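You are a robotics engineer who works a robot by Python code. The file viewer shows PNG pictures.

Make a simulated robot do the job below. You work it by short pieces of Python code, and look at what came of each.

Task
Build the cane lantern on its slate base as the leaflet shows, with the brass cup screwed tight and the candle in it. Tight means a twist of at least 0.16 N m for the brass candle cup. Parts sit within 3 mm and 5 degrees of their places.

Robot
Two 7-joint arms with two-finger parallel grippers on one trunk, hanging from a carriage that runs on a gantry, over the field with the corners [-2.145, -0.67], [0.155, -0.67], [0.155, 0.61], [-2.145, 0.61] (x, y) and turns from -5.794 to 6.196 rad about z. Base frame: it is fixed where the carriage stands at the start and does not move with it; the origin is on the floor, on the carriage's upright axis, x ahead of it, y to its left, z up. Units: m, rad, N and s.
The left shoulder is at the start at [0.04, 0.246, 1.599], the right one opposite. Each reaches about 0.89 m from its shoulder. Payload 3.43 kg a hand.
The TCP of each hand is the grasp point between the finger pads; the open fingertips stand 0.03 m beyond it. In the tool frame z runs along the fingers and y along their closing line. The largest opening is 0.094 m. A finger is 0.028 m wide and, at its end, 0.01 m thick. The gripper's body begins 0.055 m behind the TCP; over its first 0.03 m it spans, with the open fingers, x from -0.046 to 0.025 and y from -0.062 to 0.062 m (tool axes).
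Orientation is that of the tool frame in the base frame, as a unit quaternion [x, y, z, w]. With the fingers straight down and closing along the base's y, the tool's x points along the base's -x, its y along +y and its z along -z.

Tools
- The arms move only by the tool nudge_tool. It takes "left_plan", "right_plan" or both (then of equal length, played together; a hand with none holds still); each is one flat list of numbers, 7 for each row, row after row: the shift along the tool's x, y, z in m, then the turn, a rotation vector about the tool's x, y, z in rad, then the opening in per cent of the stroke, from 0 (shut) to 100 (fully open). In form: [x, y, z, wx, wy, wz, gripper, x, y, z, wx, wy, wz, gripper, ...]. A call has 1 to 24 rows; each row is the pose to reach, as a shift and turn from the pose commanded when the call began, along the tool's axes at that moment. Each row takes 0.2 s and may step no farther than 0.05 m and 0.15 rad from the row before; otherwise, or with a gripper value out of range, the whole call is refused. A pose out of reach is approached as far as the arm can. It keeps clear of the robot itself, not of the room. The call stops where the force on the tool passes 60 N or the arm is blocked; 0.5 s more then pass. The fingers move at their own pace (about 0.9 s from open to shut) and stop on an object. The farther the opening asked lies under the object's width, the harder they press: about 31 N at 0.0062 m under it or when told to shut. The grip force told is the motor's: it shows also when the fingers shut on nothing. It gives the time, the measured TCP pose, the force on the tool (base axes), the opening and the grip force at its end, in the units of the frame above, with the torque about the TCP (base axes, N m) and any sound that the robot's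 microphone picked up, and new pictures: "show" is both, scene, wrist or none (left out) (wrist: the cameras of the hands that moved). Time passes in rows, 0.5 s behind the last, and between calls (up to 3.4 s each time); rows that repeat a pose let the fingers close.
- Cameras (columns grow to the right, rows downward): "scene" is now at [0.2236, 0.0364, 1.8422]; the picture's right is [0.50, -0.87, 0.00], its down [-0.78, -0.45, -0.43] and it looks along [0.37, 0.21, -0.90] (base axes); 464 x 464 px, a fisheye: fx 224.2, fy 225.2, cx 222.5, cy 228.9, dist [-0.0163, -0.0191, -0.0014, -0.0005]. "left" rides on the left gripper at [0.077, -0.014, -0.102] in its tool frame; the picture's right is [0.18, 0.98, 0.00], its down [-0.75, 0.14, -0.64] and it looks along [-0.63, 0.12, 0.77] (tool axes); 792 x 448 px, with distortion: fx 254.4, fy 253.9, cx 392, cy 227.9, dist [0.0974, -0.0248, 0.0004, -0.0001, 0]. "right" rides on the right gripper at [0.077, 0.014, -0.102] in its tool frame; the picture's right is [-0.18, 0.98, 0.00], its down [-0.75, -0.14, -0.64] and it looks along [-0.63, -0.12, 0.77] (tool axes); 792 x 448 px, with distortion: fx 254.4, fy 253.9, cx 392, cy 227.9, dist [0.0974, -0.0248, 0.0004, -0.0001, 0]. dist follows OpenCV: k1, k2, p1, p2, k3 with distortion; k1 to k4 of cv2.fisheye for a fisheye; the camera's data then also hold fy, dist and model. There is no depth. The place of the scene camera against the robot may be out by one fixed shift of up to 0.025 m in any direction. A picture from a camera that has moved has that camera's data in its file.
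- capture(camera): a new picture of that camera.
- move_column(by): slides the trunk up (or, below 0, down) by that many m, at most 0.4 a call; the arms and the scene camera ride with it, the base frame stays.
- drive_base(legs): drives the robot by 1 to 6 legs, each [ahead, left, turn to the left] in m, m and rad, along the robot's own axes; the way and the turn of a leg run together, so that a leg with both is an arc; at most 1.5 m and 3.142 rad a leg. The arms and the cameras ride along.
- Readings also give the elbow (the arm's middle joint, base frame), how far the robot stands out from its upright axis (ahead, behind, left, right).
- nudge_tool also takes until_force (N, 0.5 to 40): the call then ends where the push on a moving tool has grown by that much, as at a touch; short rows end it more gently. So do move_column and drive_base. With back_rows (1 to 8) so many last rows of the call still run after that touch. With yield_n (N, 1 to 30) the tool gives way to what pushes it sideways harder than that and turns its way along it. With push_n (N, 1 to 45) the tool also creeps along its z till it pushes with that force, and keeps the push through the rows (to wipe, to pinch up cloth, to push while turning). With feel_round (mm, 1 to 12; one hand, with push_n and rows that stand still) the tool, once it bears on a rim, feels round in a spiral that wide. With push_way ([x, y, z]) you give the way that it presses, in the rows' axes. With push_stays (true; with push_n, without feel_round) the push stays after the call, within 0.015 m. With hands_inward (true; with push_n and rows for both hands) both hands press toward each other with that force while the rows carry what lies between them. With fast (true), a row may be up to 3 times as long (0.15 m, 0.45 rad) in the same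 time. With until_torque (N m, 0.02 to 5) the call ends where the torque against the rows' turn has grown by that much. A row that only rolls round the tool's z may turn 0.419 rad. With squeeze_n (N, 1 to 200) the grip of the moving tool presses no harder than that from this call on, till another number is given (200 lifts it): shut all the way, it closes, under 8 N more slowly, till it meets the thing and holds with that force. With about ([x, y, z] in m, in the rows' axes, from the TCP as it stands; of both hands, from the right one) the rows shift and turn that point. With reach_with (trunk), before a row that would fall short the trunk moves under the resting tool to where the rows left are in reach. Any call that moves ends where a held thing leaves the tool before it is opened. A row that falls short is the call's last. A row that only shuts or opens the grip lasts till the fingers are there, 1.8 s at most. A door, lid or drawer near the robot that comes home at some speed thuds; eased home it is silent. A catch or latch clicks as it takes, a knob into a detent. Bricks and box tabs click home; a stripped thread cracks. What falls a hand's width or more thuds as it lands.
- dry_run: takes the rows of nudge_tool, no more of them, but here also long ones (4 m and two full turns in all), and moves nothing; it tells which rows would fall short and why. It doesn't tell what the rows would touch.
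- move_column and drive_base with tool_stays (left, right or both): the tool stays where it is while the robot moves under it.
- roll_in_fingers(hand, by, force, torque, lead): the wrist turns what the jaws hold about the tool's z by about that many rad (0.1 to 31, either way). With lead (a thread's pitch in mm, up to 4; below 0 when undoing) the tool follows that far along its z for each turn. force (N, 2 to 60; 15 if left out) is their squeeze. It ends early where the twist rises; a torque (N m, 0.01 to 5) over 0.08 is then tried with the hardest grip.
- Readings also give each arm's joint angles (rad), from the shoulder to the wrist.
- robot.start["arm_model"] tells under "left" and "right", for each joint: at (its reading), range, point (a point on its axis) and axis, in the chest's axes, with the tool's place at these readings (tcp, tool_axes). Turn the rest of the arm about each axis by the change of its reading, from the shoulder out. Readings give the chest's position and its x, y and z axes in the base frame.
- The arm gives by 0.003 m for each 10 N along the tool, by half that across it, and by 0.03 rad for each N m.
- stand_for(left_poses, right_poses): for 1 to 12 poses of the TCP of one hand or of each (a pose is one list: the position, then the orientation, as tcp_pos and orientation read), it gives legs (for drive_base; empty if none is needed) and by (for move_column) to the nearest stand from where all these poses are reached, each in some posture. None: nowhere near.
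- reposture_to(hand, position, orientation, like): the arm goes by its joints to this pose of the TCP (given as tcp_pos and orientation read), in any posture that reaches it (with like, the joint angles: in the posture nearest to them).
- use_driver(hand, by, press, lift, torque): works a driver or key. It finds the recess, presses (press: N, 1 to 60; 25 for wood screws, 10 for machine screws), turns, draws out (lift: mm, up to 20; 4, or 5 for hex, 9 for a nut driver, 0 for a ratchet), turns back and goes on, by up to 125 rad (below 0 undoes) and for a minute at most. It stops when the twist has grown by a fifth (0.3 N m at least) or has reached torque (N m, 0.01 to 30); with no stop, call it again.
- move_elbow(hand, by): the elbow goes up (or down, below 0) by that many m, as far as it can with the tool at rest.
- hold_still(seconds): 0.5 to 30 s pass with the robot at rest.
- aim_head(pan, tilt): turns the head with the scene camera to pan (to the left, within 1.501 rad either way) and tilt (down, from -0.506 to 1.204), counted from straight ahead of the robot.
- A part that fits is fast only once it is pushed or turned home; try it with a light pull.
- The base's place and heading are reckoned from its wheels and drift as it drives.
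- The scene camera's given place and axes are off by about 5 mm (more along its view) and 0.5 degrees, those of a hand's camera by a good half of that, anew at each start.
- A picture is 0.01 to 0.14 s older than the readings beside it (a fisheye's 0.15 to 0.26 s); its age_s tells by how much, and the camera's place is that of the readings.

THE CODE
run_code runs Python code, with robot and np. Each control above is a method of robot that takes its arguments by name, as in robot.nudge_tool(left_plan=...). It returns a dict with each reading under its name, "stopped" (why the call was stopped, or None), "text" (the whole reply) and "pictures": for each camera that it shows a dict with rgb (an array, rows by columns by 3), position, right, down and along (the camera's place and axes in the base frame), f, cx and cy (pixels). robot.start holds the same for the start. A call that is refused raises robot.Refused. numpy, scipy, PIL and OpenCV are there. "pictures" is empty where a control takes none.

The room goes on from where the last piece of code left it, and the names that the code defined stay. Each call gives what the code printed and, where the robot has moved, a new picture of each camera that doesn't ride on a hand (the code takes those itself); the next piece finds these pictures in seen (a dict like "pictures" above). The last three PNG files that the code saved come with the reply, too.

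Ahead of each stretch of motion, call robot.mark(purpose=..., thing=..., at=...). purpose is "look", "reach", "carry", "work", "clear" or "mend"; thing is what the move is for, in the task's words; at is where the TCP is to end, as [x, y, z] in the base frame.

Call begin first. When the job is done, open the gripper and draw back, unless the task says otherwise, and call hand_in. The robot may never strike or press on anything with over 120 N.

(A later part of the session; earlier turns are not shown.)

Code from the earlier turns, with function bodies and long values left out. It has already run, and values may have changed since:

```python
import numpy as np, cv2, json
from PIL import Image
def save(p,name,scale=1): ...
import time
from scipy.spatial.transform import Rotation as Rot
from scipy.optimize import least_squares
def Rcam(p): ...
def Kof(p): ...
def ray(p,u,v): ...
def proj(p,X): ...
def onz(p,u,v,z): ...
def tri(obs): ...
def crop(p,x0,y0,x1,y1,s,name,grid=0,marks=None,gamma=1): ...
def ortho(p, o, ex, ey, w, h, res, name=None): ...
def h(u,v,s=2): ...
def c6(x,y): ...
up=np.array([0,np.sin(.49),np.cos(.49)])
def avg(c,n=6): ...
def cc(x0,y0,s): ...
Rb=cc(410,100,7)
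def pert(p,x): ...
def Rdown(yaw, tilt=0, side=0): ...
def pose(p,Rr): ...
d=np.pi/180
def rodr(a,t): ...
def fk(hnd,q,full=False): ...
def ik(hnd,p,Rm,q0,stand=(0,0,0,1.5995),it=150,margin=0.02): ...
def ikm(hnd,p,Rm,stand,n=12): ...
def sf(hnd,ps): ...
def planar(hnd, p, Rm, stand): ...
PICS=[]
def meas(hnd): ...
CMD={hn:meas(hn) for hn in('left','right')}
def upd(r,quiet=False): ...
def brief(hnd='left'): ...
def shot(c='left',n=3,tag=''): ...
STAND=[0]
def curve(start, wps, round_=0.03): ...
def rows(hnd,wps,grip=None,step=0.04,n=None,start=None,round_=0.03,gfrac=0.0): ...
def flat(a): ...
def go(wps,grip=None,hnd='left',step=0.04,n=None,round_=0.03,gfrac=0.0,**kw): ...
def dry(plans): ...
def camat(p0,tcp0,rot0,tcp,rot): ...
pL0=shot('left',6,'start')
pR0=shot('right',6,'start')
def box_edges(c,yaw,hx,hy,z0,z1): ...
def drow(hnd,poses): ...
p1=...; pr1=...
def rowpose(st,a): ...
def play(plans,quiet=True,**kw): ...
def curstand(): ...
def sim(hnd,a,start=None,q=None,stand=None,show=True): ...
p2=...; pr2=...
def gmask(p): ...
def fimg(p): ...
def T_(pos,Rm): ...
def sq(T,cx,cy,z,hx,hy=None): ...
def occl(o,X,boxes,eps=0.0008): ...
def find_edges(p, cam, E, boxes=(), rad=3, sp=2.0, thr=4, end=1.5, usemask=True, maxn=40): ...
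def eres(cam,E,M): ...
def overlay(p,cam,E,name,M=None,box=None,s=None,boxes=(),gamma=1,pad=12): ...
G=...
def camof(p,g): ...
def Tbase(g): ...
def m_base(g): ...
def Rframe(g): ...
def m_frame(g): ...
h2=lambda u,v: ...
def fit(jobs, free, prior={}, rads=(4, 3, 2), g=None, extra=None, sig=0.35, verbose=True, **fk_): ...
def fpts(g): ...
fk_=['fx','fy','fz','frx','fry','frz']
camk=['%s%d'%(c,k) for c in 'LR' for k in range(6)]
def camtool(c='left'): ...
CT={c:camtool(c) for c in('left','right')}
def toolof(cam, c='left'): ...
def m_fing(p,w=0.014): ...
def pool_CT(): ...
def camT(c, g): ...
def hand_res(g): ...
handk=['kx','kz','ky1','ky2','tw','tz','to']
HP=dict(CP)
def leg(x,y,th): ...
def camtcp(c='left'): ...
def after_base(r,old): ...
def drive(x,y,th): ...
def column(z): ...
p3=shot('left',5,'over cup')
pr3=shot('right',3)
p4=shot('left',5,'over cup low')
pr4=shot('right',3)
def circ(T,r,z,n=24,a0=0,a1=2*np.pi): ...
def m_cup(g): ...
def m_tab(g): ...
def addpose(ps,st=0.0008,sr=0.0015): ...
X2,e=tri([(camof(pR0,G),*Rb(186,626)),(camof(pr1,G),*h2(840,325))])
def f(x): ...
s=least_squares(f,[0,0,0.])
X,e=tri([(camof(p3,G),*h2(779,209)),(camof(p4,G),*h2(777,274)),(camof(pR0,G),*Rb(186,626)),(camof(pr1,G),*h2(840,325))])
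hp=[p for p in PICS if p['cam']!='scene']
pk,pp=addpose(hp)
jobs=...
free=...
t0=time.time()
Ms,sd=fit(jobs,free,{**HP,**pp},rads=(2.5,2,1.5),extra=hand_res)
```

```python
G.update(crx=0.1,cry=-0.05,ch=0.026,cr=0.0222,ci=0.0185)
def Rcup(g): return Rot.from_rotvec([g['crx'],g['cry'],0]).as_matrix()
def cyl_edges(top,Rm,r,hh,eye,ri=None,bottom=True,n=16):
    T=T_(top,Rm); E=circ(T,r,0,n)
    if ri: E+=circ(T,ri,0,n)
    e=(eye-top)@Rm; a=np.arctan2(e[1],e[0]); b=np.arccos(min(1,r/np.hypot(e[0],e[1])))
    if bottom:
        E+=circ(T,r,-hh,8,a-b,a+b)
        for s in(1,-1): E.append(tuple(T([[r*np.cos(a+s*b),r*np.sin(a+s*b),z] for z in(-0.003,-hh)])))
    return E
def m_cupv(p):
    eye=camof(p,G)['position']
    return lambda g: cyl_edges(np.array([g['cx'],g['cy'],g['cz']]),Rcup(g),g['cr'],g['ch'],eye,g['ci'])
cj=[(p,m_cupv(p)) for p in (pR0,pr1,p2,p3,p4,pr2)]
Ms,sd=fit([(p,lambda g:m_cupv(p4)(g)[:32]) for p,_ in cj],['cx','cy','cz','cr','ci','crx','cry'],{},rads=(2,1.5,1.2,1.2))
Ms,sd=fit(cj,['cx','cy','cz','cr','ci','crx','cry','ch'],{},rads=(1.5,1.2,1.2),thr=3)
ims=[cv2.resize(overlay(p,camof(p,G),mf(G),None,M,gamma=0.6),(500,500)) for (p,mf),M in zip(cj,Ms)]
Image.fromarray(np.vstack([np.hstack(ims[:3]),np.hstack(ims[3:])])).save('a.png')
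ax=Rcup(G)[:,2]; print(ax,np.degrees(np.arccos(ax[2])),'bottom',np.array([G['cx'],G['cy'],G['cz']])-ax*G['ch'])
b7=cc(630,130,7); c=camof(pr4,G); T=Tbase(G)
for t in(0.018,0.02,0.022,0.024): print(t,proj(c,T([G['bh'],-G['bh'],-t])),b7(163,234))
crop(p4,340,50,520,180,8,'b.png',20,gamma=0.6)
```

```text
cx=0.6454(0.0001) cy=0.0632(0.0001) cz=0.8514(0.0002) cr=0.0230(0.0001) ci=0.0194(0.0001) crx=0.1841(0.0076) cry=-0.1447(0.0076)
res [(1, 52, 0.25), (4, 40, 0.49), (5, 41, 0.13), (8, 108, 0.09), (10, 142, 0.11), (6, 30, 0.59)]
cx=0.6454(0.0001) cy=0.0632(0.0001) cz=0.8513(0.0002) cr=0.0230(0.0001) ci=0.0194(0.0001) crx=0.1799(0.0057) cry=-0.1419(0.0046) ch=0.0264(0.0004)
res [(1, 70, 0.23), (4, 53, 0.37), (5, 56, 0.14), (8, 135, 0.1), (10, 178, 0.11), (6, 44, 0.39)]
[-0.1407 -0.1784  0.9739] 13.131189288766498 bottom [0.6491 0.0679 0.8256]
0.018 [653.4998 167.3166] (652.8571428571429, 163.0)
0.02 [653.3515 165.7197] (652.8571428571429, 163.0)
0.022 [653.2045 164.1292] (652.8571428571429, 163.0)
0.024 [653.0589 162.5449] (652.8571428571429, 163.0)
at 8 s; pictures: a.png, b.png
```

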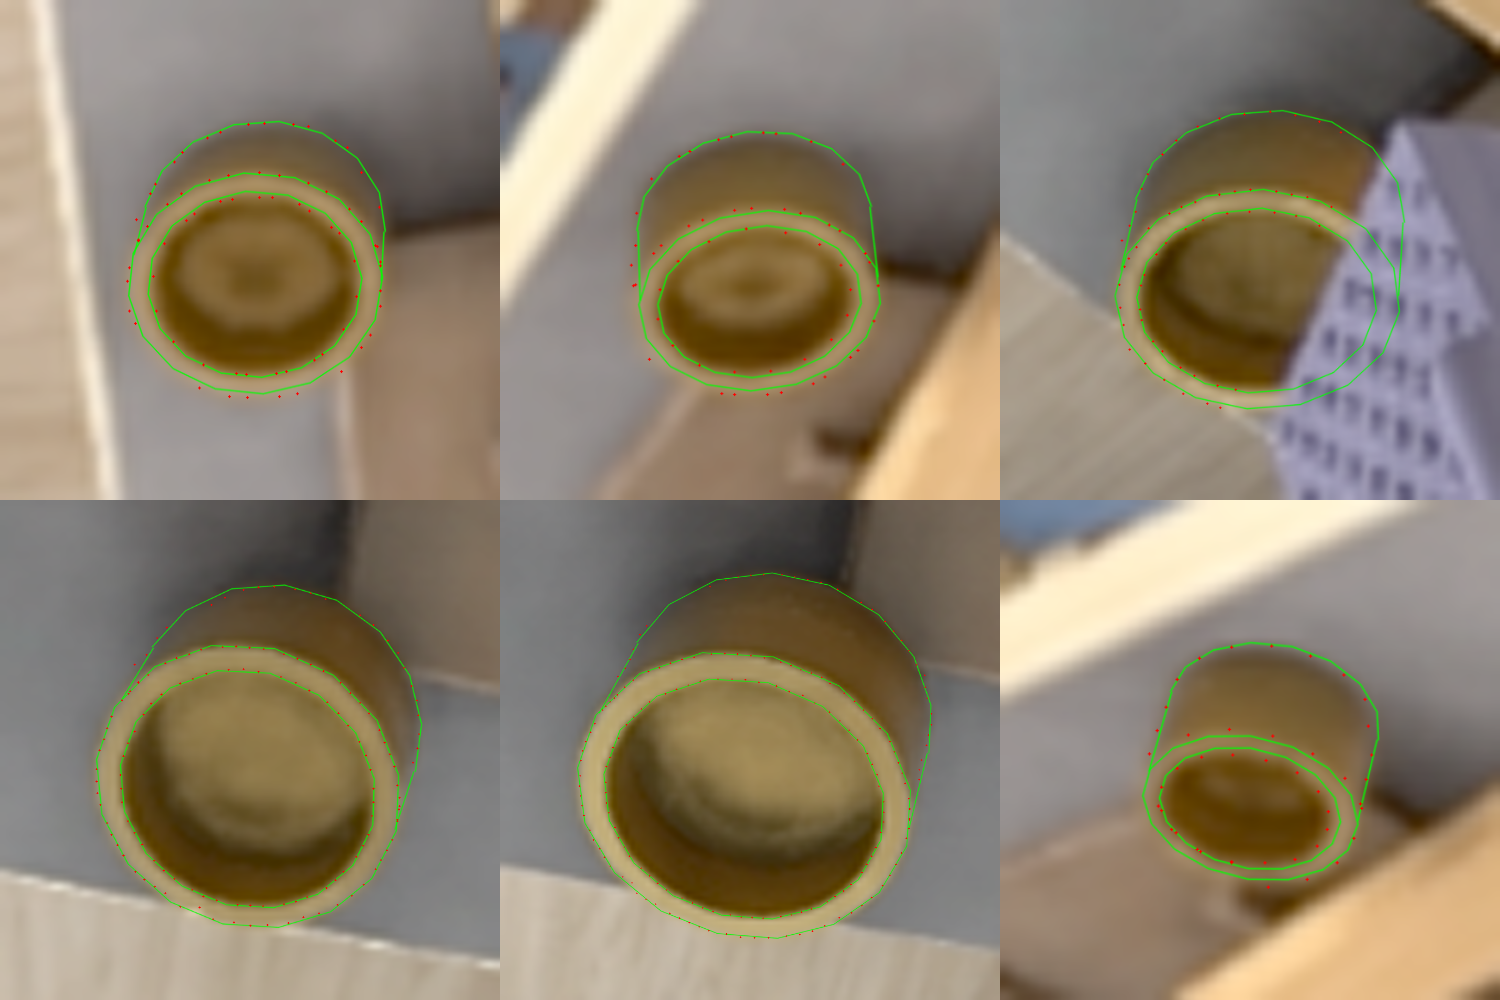

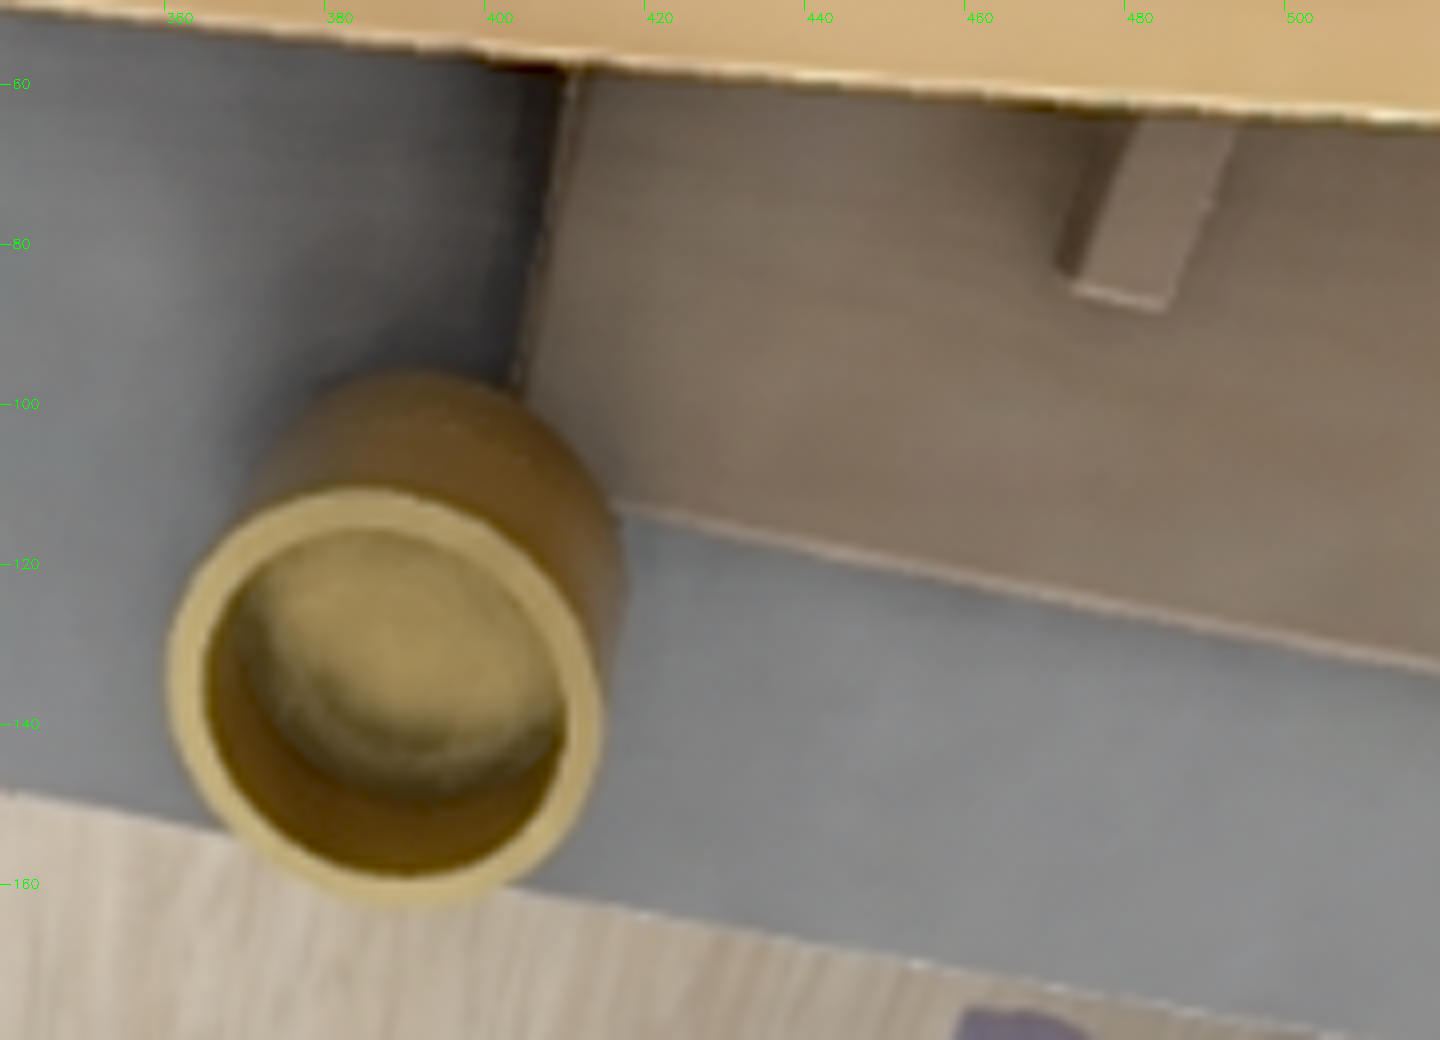

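```python
def toolw(p,g=None):
    g=g or G; c=camof(p,g); ct=camT(p['cam'],g); Rt=Rot.from_matrix(Rcam(c)@Rcam(ct).T); return c['position']-Rt.apply(ct['position']),Rt
def anchor(p):
    new=toolw(p); old=CMD[p['cam']]; print('anchor shift',(new[0]-old[0])*1000,'mm',(new[1]*old[1].inv()).as_rotvec()*1000,'mrad'); CMD[p['cam']]=new
def align(Rm,z):
    z0=Rm.apply([0,0,1]); v=np.cross(z0,z); s=np.linalg.norm(v); return Rot.from_rotvec(v/s*np.arctan2(s,z0@z))*Rm if s>1e-9 else Rm
def pc(w): return w/0.0942*100
anchor(p4)
top=np.array([G['cx'],G['cy'],G['cz']]); ax=Rcup(G)[:,2]
Rg=align(Rdown(-100*d),-ax); gp=top+ax*0.0135
print('tips',[(gp+Rg.apply([x,y,0.03])).round(4) for x in(-.014,.014) for y in(-.041,.041)])
a=rows('left',[(gp+ax*0.03,Rg)],grip=pc(0.061),step=0.025); sim('left',a); 
sim('left',rows('left',[(gp,Rg)],n=1)[-1:])
if 'every row' in dry({'left':a})['text']:
    robot.mark(purpose='reach',thing='brass candle cup',at=gp.tolist())
    play({'left':a}); p5=shot('left',5,'cup pregrasp')
    pk,pp=addpose([p5]); Ms,sd=fit([(p5,m_cupv(p5)),(p5,m_frame)],pk,pp,rads=(4,2,1.5)); anchor(p5)
    overlay(p5,camof(p5,G),m_cupv(p5)(G)+m_frame(G),'a.png',np.r_[Ms[0],Ms[1]],box=(270,0,650,290),gamma=0.7)
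```

```text
anchor shift [-0.0372  2.6677  2.0641] mm [-1.2878  0.8703 -1.7367] mrad
tips [array([0.6054, 0.0601, 0.8281]), array([0.6855, 0.0451, 0.8369]), array([0.6099, 0.0872, 0.8337]), array([0.69  , 0.0721, 0.8425])]
[ 0.3  -0.05 -0.29  1.23 -0.26 -1.54 -0.53] 0.0000 elbow [0.41  0.33  1.187]
[ 0.35 -0.01 -0.43  1.13 -0.23 -1.48 -0.5 ] 0.0000 elbow [0.425 0.33  1.192]
[ 0.4  -0.   -0.56  1.01 -0.2  -1.43 -0.48] 0.0001 elbow [0.438 0.322 1.199]
[ 0.44 -0.01 -0.62  0.94 -0.19 -1.39 -0.48] 0.0000 elbow [0.443 0.315 1.204]
[ 0.47 -0.03 -0.65  0.78 -0.17 -1.28 -0.48] 0.0000 elbow [0.449 0.304 1.211]
every row is in reach
t 9.4 stopped None tcp [0.643  0.056  0.8921] yaw -98.97 z [ 0.1422  0.1825 -0.9729] F [0.0, 0.2, -0.4] M [0.0, 0.01, -0.01] open 0.0609 0.0 q [ 0.45 -0.01 -0.62  0.92 -0.18 -1.39 -0.48]

res [(13, 215, 0.15), (13, 120, 0.22)]
anchor shift [ 2.689   1.1687 -1.2987] mm [ 1.1682 -2.8362  3.1421] mrad
at 9 s; pictures: scene, a.png
```

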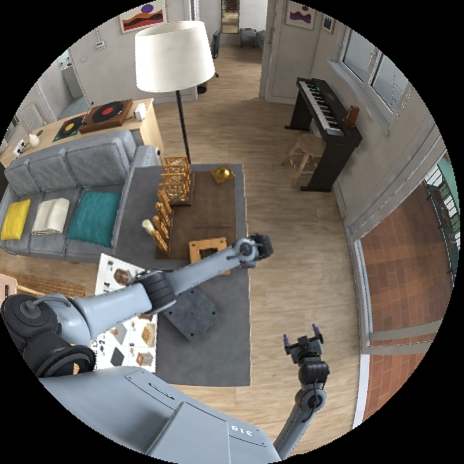

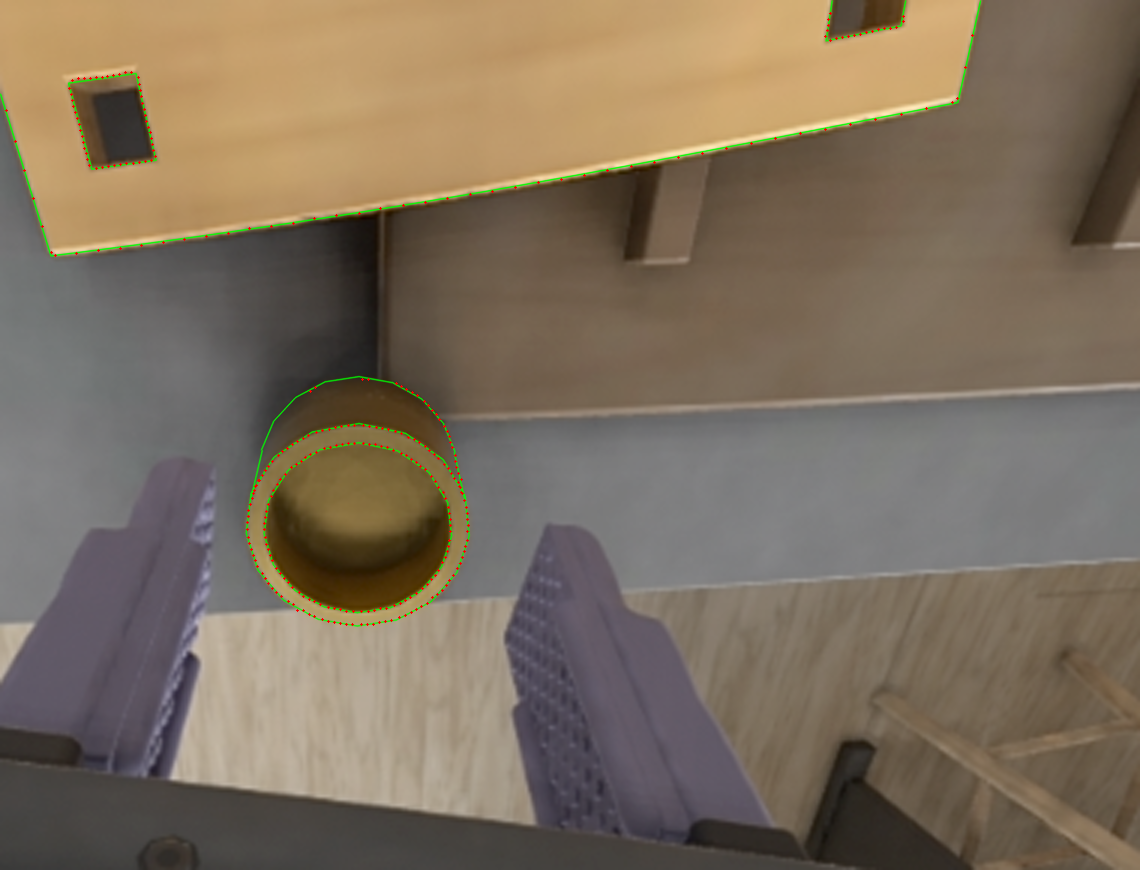

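```python
def hold(hnd,a,grip,n=1):
    b=np.tile(a[-1],(n,1)); b[:,6]=grip; return np.r_[a,b]
a=rows('left',[(gp,Rg)],step=0.015); a=hold('left',a,0)
play({'left':a}); p6=shot('left',5,'cup held')
G['cx0'],G['cy0'],G['cz0']=G['cx'],G['cy'],G['cz']
pk,pp=addpose([p6]); Ms,sd=fit([(p6,m_frame)],pk,pp,rads=(4,2,1.5)); print(toolw(p6)[0]-gp)
overlay(p6,camof(p6,G),m_cupv(p6)(G)+m_frame(G),'a.png',Ms[0],box=(240,0,680,290),gamma=0.7)
```

```text
t 11.5 stopped None tcp [0.6426 0.0602 0.8653] yaw -99.56 z [ 0.1419  0.1833 -0.9728] F [0.1, -0.6, -0.4] M [0.01, 0.02, -0.02] open 0.0448 31.1 q [ 0.48 -0.04 -0.65  0.78 -0.16 -1.29 -0.48]

res [(14, 114, 0.18)]
[-0.0013 -0.0013  0.0008]
at 12 s; pictures: scene, a.png
```

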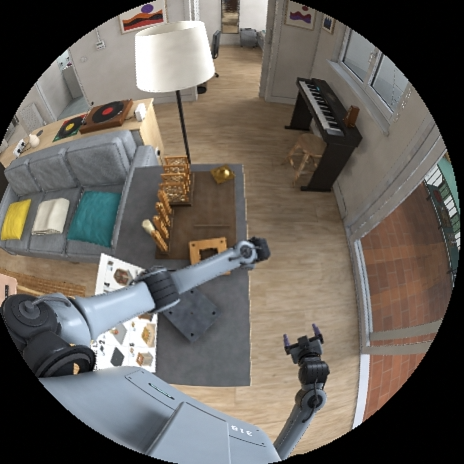

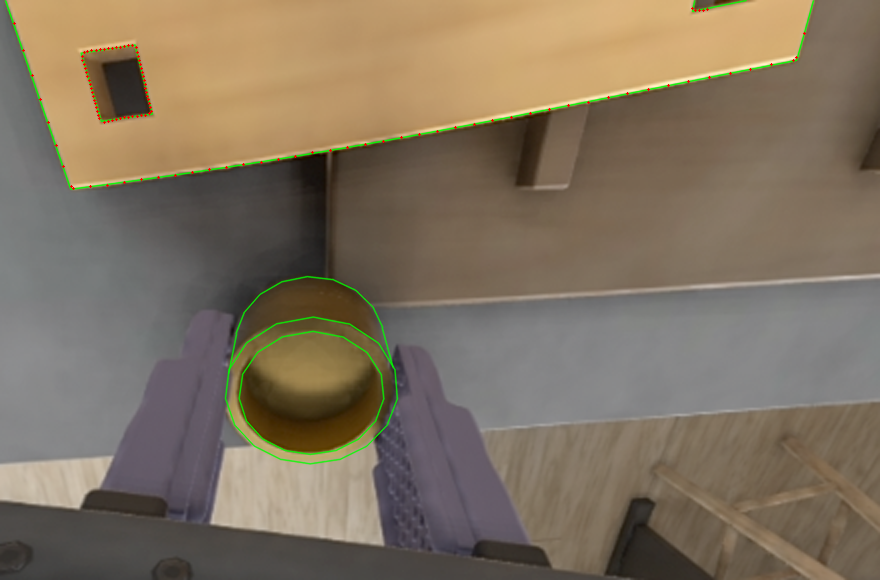

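```python
LEAF=np.array([[x,0.407,0.82]+up*s for x in np.linspace(0.155,0.59,23) for s in np.linspace(0,0.305,16)])
def segd(P_,A,B):
    v=B-A; t=np.clip((P_-A)@v/(v@v),0,1); return np.linalg.norm(P_-(A+t[:,None]*v),axis=1).min()
def simc(a,hnd='left',start=None,q=None,stand=None,show=True):
    stand=stand or curstand(); Q=sim(hnd,a,start,q,stand,False); start=start or CMD[hnd]; worst=[]
    for q,row in zip(Q,a):
        P_,Ro,pts,_=fk(hnd,q,True); Rz=rodr([0,0,1],stand[2]); o_=np.array([stand[0],stand[1],stand[3]]); W=pts@Rz.T+o_; P_=Rz@P_+o_; Ro=Rz@Ro
        cam=P_+Ro@[0.085,-0.014,-0.105]
        c=min(segd(LEAF,W[1],W[3])-0.06,segd(LEAF,W[3],W[5])-0.05,segd(LEAF,W[5],P_-Ro[:,2]*0.06)-0.065,segd(LEAF,cam,cam+1e-4)-0.035)
        e=np.linalg.norm(P_-rowpose(start,row)[0]); flag=('CAM' if q[5]<-1.72 and abs(q[6])<0.8 else '')+(' J2' if q[1]<-0.15 else '')
        worst.append(c)
        if show: print(q.round(2),'err %.4f'%e,'elbow',W[3].round(2),'tcp',P_.round(3),'leaf %.3f'%c,flag)
    return Q
BC=np.array([G['bx'],G['by'],G['bz']])
a=rows('left',[(gp+ax*0.045,Rg),(np.array([0.56,0.15,0.945]),Rdown(-75*d)),(BC+[0,0,0.095],Rdown(-45*d))],round_=0.05)
simc(a)
if 'every row' in dry({'left':a})['text']:
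    robot.mark(purpose='carry',thing='brass candle cup',at=(BC+[0,0,0.046]).tolist())
    play({'left':a}); p7=shot('left',5,'cup over base'); pr7=shot('right',3); save(p7,'b.png',2)
```

```text
[ 0.45 -0.01 -0.63  0.89 -0.18 -1.36 -0.48] err 0.0000 elbow [0.45 0.31 1.21] tcp [0.641 0.058 0.883] leaf 0.205 
[ 0.34  0.02 -0.56  1.13 -0.2  -1.49 -0.44] err 0.0000 elbow [0.42 0.34 1.19] tcp [0.625 0.068 0.914] leaf 0.173 
[ 0.2   0.04 -0.46  1.34 -0.19 -1.54 -0.41] err 0.0001 elbow [0.39 0.37 1.17] tcp [0.603 0.095 0.924] leaf 0.138 
[ 0.06  0.04 -0.36  1.51 -0.17 -1.57 -0.38] err 0.0001 elbow [0.35 0.39 1.16] tcp [0.582 0.123 0.935] leaf 0.113 
[-0.08  0.03 -0.28  1.67 -0.15 -1.59 -0.36] err 0.0000 elbow [0.31 0.42 1.16] tcp [0.558 0.15  0.943] leaf 0.093 
[-0.19  0.06 -0.28  1.78 -0.1  -1.58 -0.28] err 0.0000 elbow [0.28 0.44 1.16] tcp [0.529 0.176 0.944] leaf 0.071 
[-0.3   0.1  -0.31  1.87 -0.04 -1.56 -0.2 ] err 0.0000 elbow [0.26 0.47 1.17] tcp [0.5   0.201 0.944] leaf 0.052 
[-0.4   0.14 -0.33  1.96  0.02 -1.53 -0.1 ] err 0.0000 elbow [0.24 0.5  1.18] tcp [0.47  0.226 0.943] leaf 0.043 
[-0.5   0.2  -0.35  2.03  0.08 -1.49 -0.01] err 0.0000 elbow [0.22 0.53 1.19] tcp [0.44  0.251 0.942] leaf 0.046 
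[-0.56  0.22 -0.37  2.06  0.12 -1.46  0.04] err 0.0000 elbow [0.21 0.55 1.2 ] tcp [0.426 0.264 0.942] leaf 0.053 
every row is in reach
t 14.2 stopped None tcp [0.4235 0.2644 0.9424] yaw -44.92 z [-0.0018  0.0008 -1.    ] F [0.3, -0.4, -2.1] M [-0.03, 0.01, -0.02] open 0.0448 31.6 q [-0.56  0.23 -0.37  2.06  0.12 -1.47  0.05]
at 14 s; pictures: scene, b.png
```

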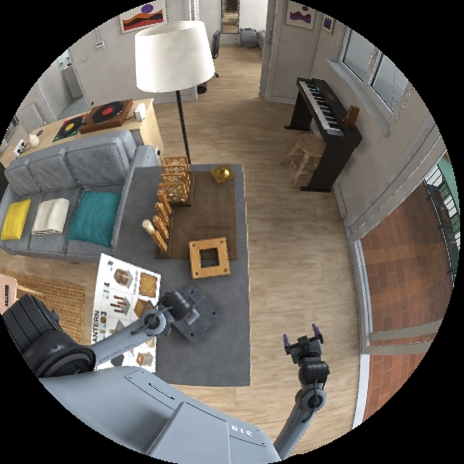

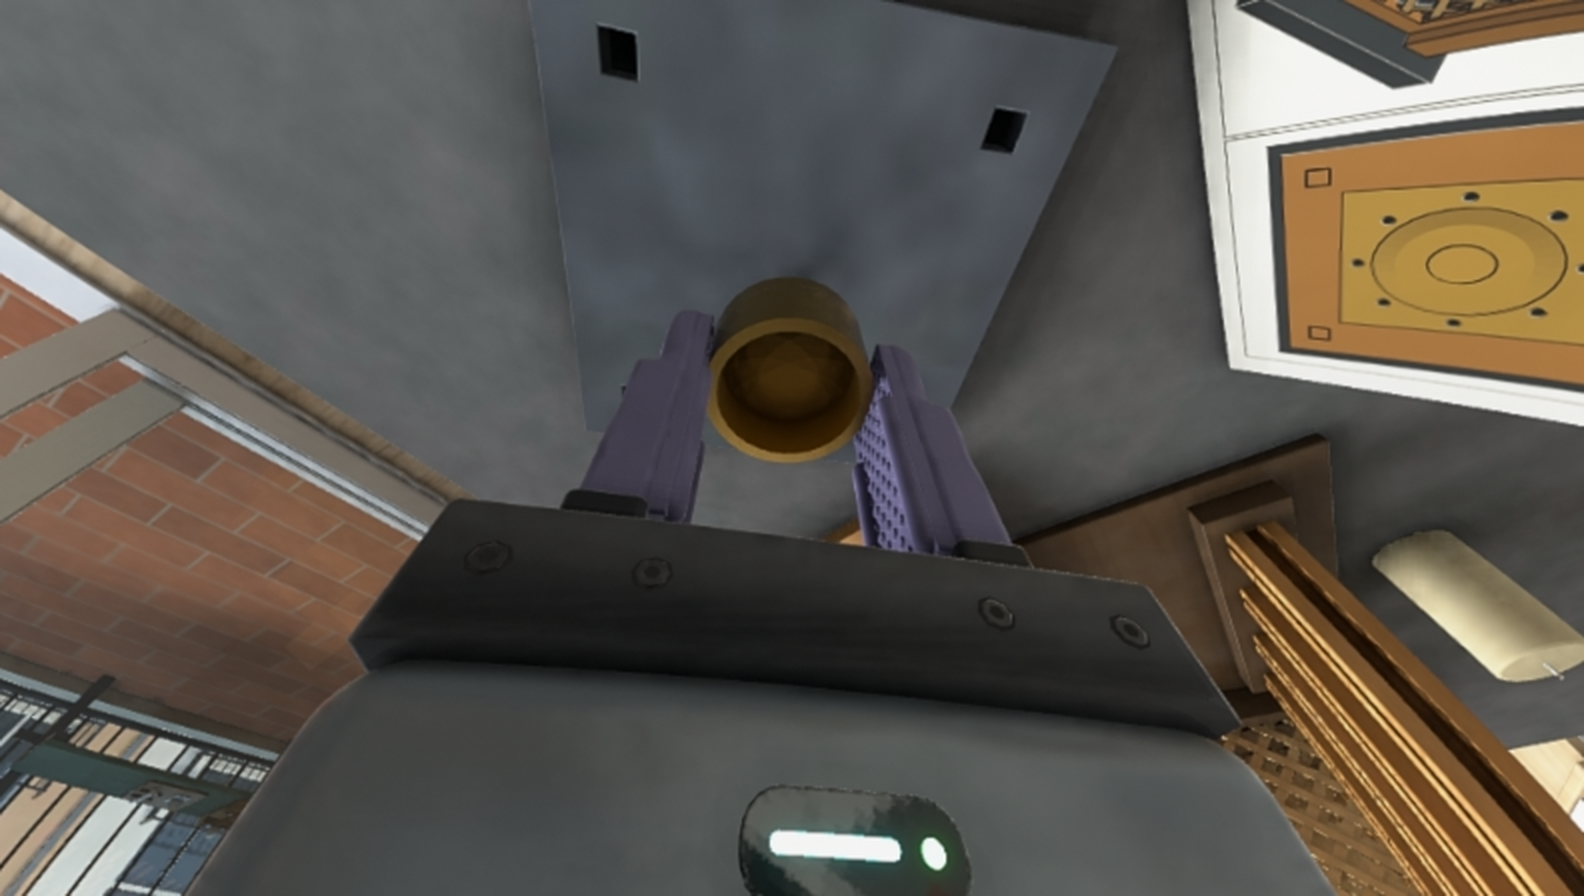

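```python
_camof0=camof
def camof(p,g):
    return camT(p['cam'],g) if p.get('intool') else _camof0(p,g)
def intool(p):
    q=dict(p); q['intool']=True; q['id']=1000+p['id']; return q
FL=np.diag([1,-1,-1.])
G.update(hx=0.,hy=0.,hz=0.0135,hrx=0.,hry=0.,hrz=0.)
def Rh(g): return Rot.from_rotvec([g['hrx'],g['hry'],g['hrz']]).as_matrix()@FL
def Ph(g): return np.array([g['hx'],g['hy'],g['hz']])
m_cuph=lambda g: cyl_edges(Ph(g),Rh(g),g['cr'],g['ch'],CT['left'][0],g['ci'])
for p in (p6,p7):
    Ms,sd=fit([(intool(p),m_cuph)],['hx','hy','hz','hrx','hry'],{},rads=(3,2,1.5),thr=3)
    print('bottom centre in tool',Ph(G)-Rh(G)[:,2]*G['ch'])
overlay(p7,camT('left',G),m_cuph(G),'a.png',Ms[0],gamma=0.6)
pk,pp=addpose([p7,pr7]); Ms,sd=fit([(p7,m_base),(pr7,m_base)],pk,pp,rads=(4,2,1.5),thr=3); anchor(p7); print(np.round([G[k]*1000 for k in pk],1),toolw(p7)[0])
overlay(p7,camof(p7,G),m_base(G),'b.png',Ms[0],gamma=0.6)
ims=[]
for p in(pr7,pr3,pr1,p1):
    c=camof(p,G); uv=proj(c,BC).astype(int); E=cyl_edges(BC+[0,0,0.006],np.eye(3),0.004,0.006,c['position'],n=8)
    ims.append(overlay(p,c,E,None,box=(uv[0]-16,uv[1]-16,uv[0]+16,uv[1]+16),s=12,gamma=0.7))
Image.fromarray(np.hstack(ims)).save('c.png')
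```

```text
hx=0.0013(0.0001) hy=0.0000(0.0000) hz=0.0148(0.0002) hrx=-0.0012(0.0037) hry=-0.0050(0.0029)
res [(1014, 224, 0.17)]
bottom centre in tool [0.0011 0.0001 0.0412]
hx=0.0012(0.0001) hy=0.0000(0.0000) hz=0.0147(0.0001) hrx=0.0003(0.0035) hry=-0.0052(0.0025)
res [(1015, 237, 0.14)]
bottom centre in tool [0.0011 0.     0.0412]

res [(15, 166, 0.28), (16, 98, 0.15)]
anchor shift [-1.9144  0.5451  1.7835] mm [-0.8336 -1.1315 -2.3924] mrad
[ 0.7 -0.9  0.7 -1.5 -1.2  1.3 -0.7  0.8  0.1  0.1  0.2  1.8] [0.4238 0.2643 0.9435]
at 14 s; pictures: a.png, b.png, c.png
```

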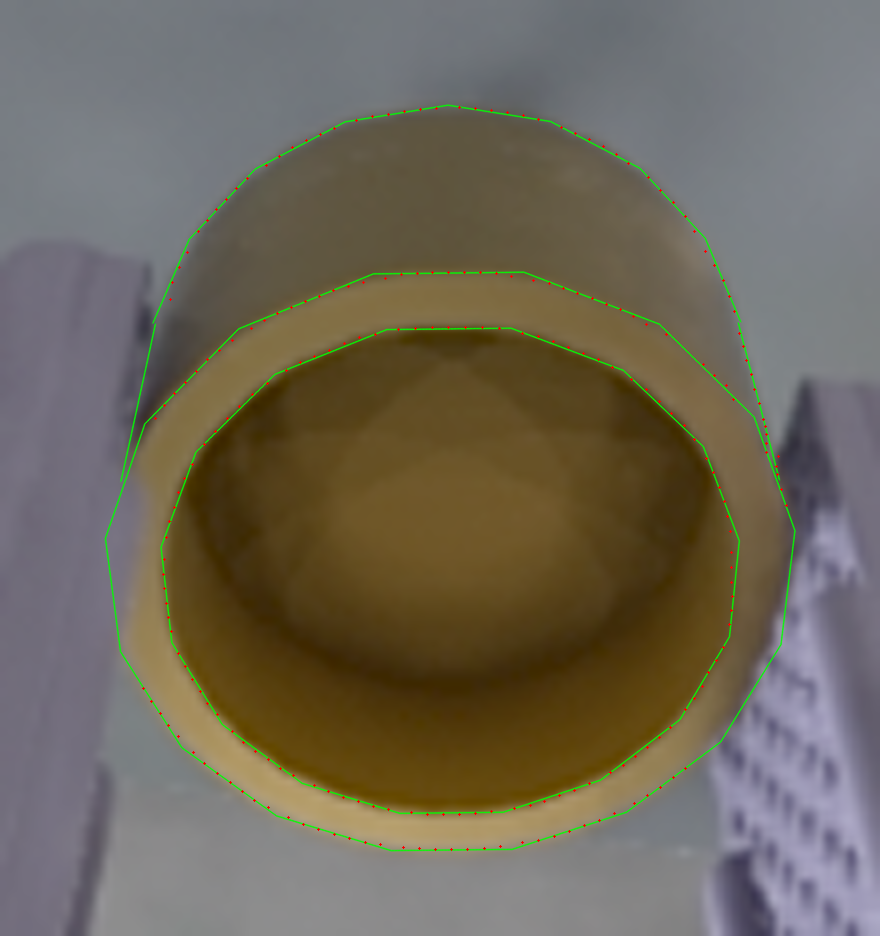

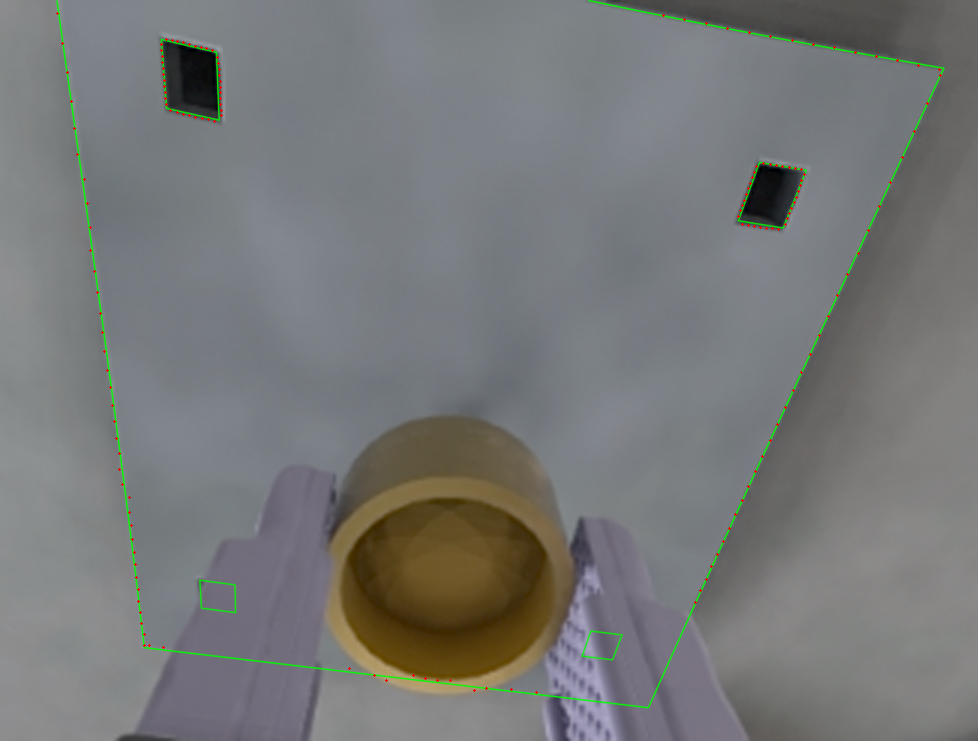

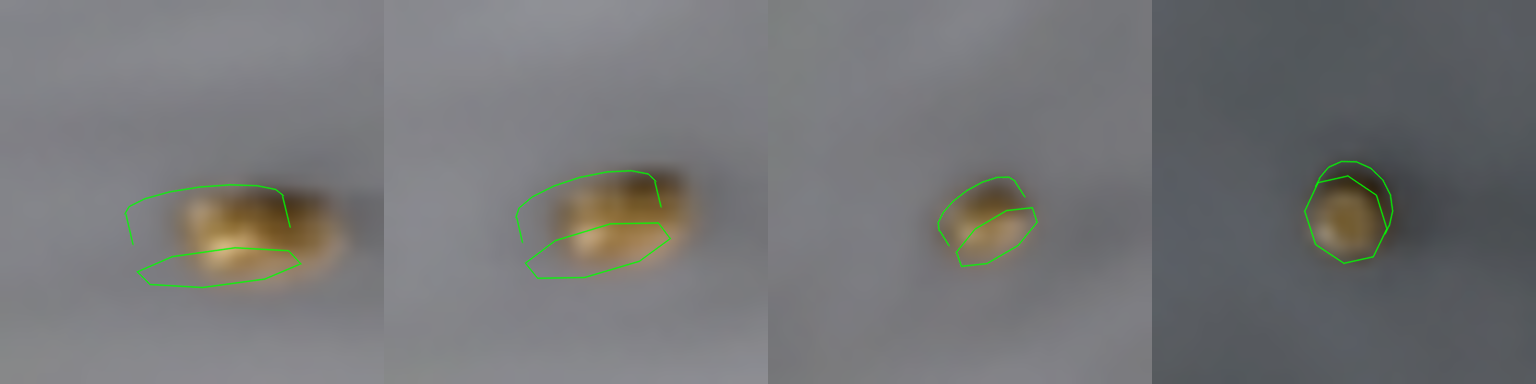

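```python
cb=Ph(G)-Rh(G)[:,2]*G['ch']     # cup bottom centre in tool
Rs_=Rdown(-45*d)
def tcp_for(pt_w,pt_t,Rm): return np.array(pt_w)-Rm.apply(pt_t)
go([(tcp_for(BC+[0,0,0.011],cb,Rs_),Rs_)],step=0.02)
def locate(p,jobs_,rads=(4,2,1.5),st=0.001,sr=0.0015,**kw):
    pk,pp=addpose([p],st,sr); Ms,sd=fit([(p,)+tuple(j) if isinstance(j,tuple) else (p,j) for j in jobs_],pk,pp,rads=rads,**kw)
    print('pose corr',np.round([G[k]*1000 for k in pk],1)); return Ms
def cupbox(p):
    def f(g):
        t,Rt=toolw(p,g); return [(t+Rt.apply([0.001,0,0.028]),Rt.as_matrix(),[0.027,0.027,0.016])]
    return f
p8=shot('left',5,'cup over stud'); Ms=locate(p8,[(m_base,cupbox(p8))],thr=3); anchor(p8)
t,Rt=toolw(p8); print('cup bottom - stud foot',(t+Rt.apply(cb)-BC)*1000,Rt.apply([0,0,1]))
overlay(p8,camof(p8,G),m_base(G),'a.png',Ms[0],gamma=0.6)
pr8=shot('right',3); crop(pr8,660,130,792,260,8,'b.png',20,gamma=0.7)
```

```text
t 15.5 stopped None tcp [0.4246 0.2609 0.8985] yaw -45.03 z [ 0.  0. -1.] F [-0.6, 0.3, -1.9] M [0.01, 0.01, -0.01] open 0.0448 30.5 q [-0.52  0.2  -0.37  1.92  0.11 -1.36  0.04]

res [(17, 168, 0.3)]
pose corr [-0.4 -1.3  0.5 -0.9 -0.5  1. ]
anchor shift [-1.9007 -2.7469  0.8578] mm [-1.3607 -2.7049 -5.0737] mrad
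cup bottom - stud foot [-1.7856 -2.7995 11.855 ] [ 0.0027 -0.0014 -1.    ]
at 15 s; pictures: scene, a.png, b.png
```

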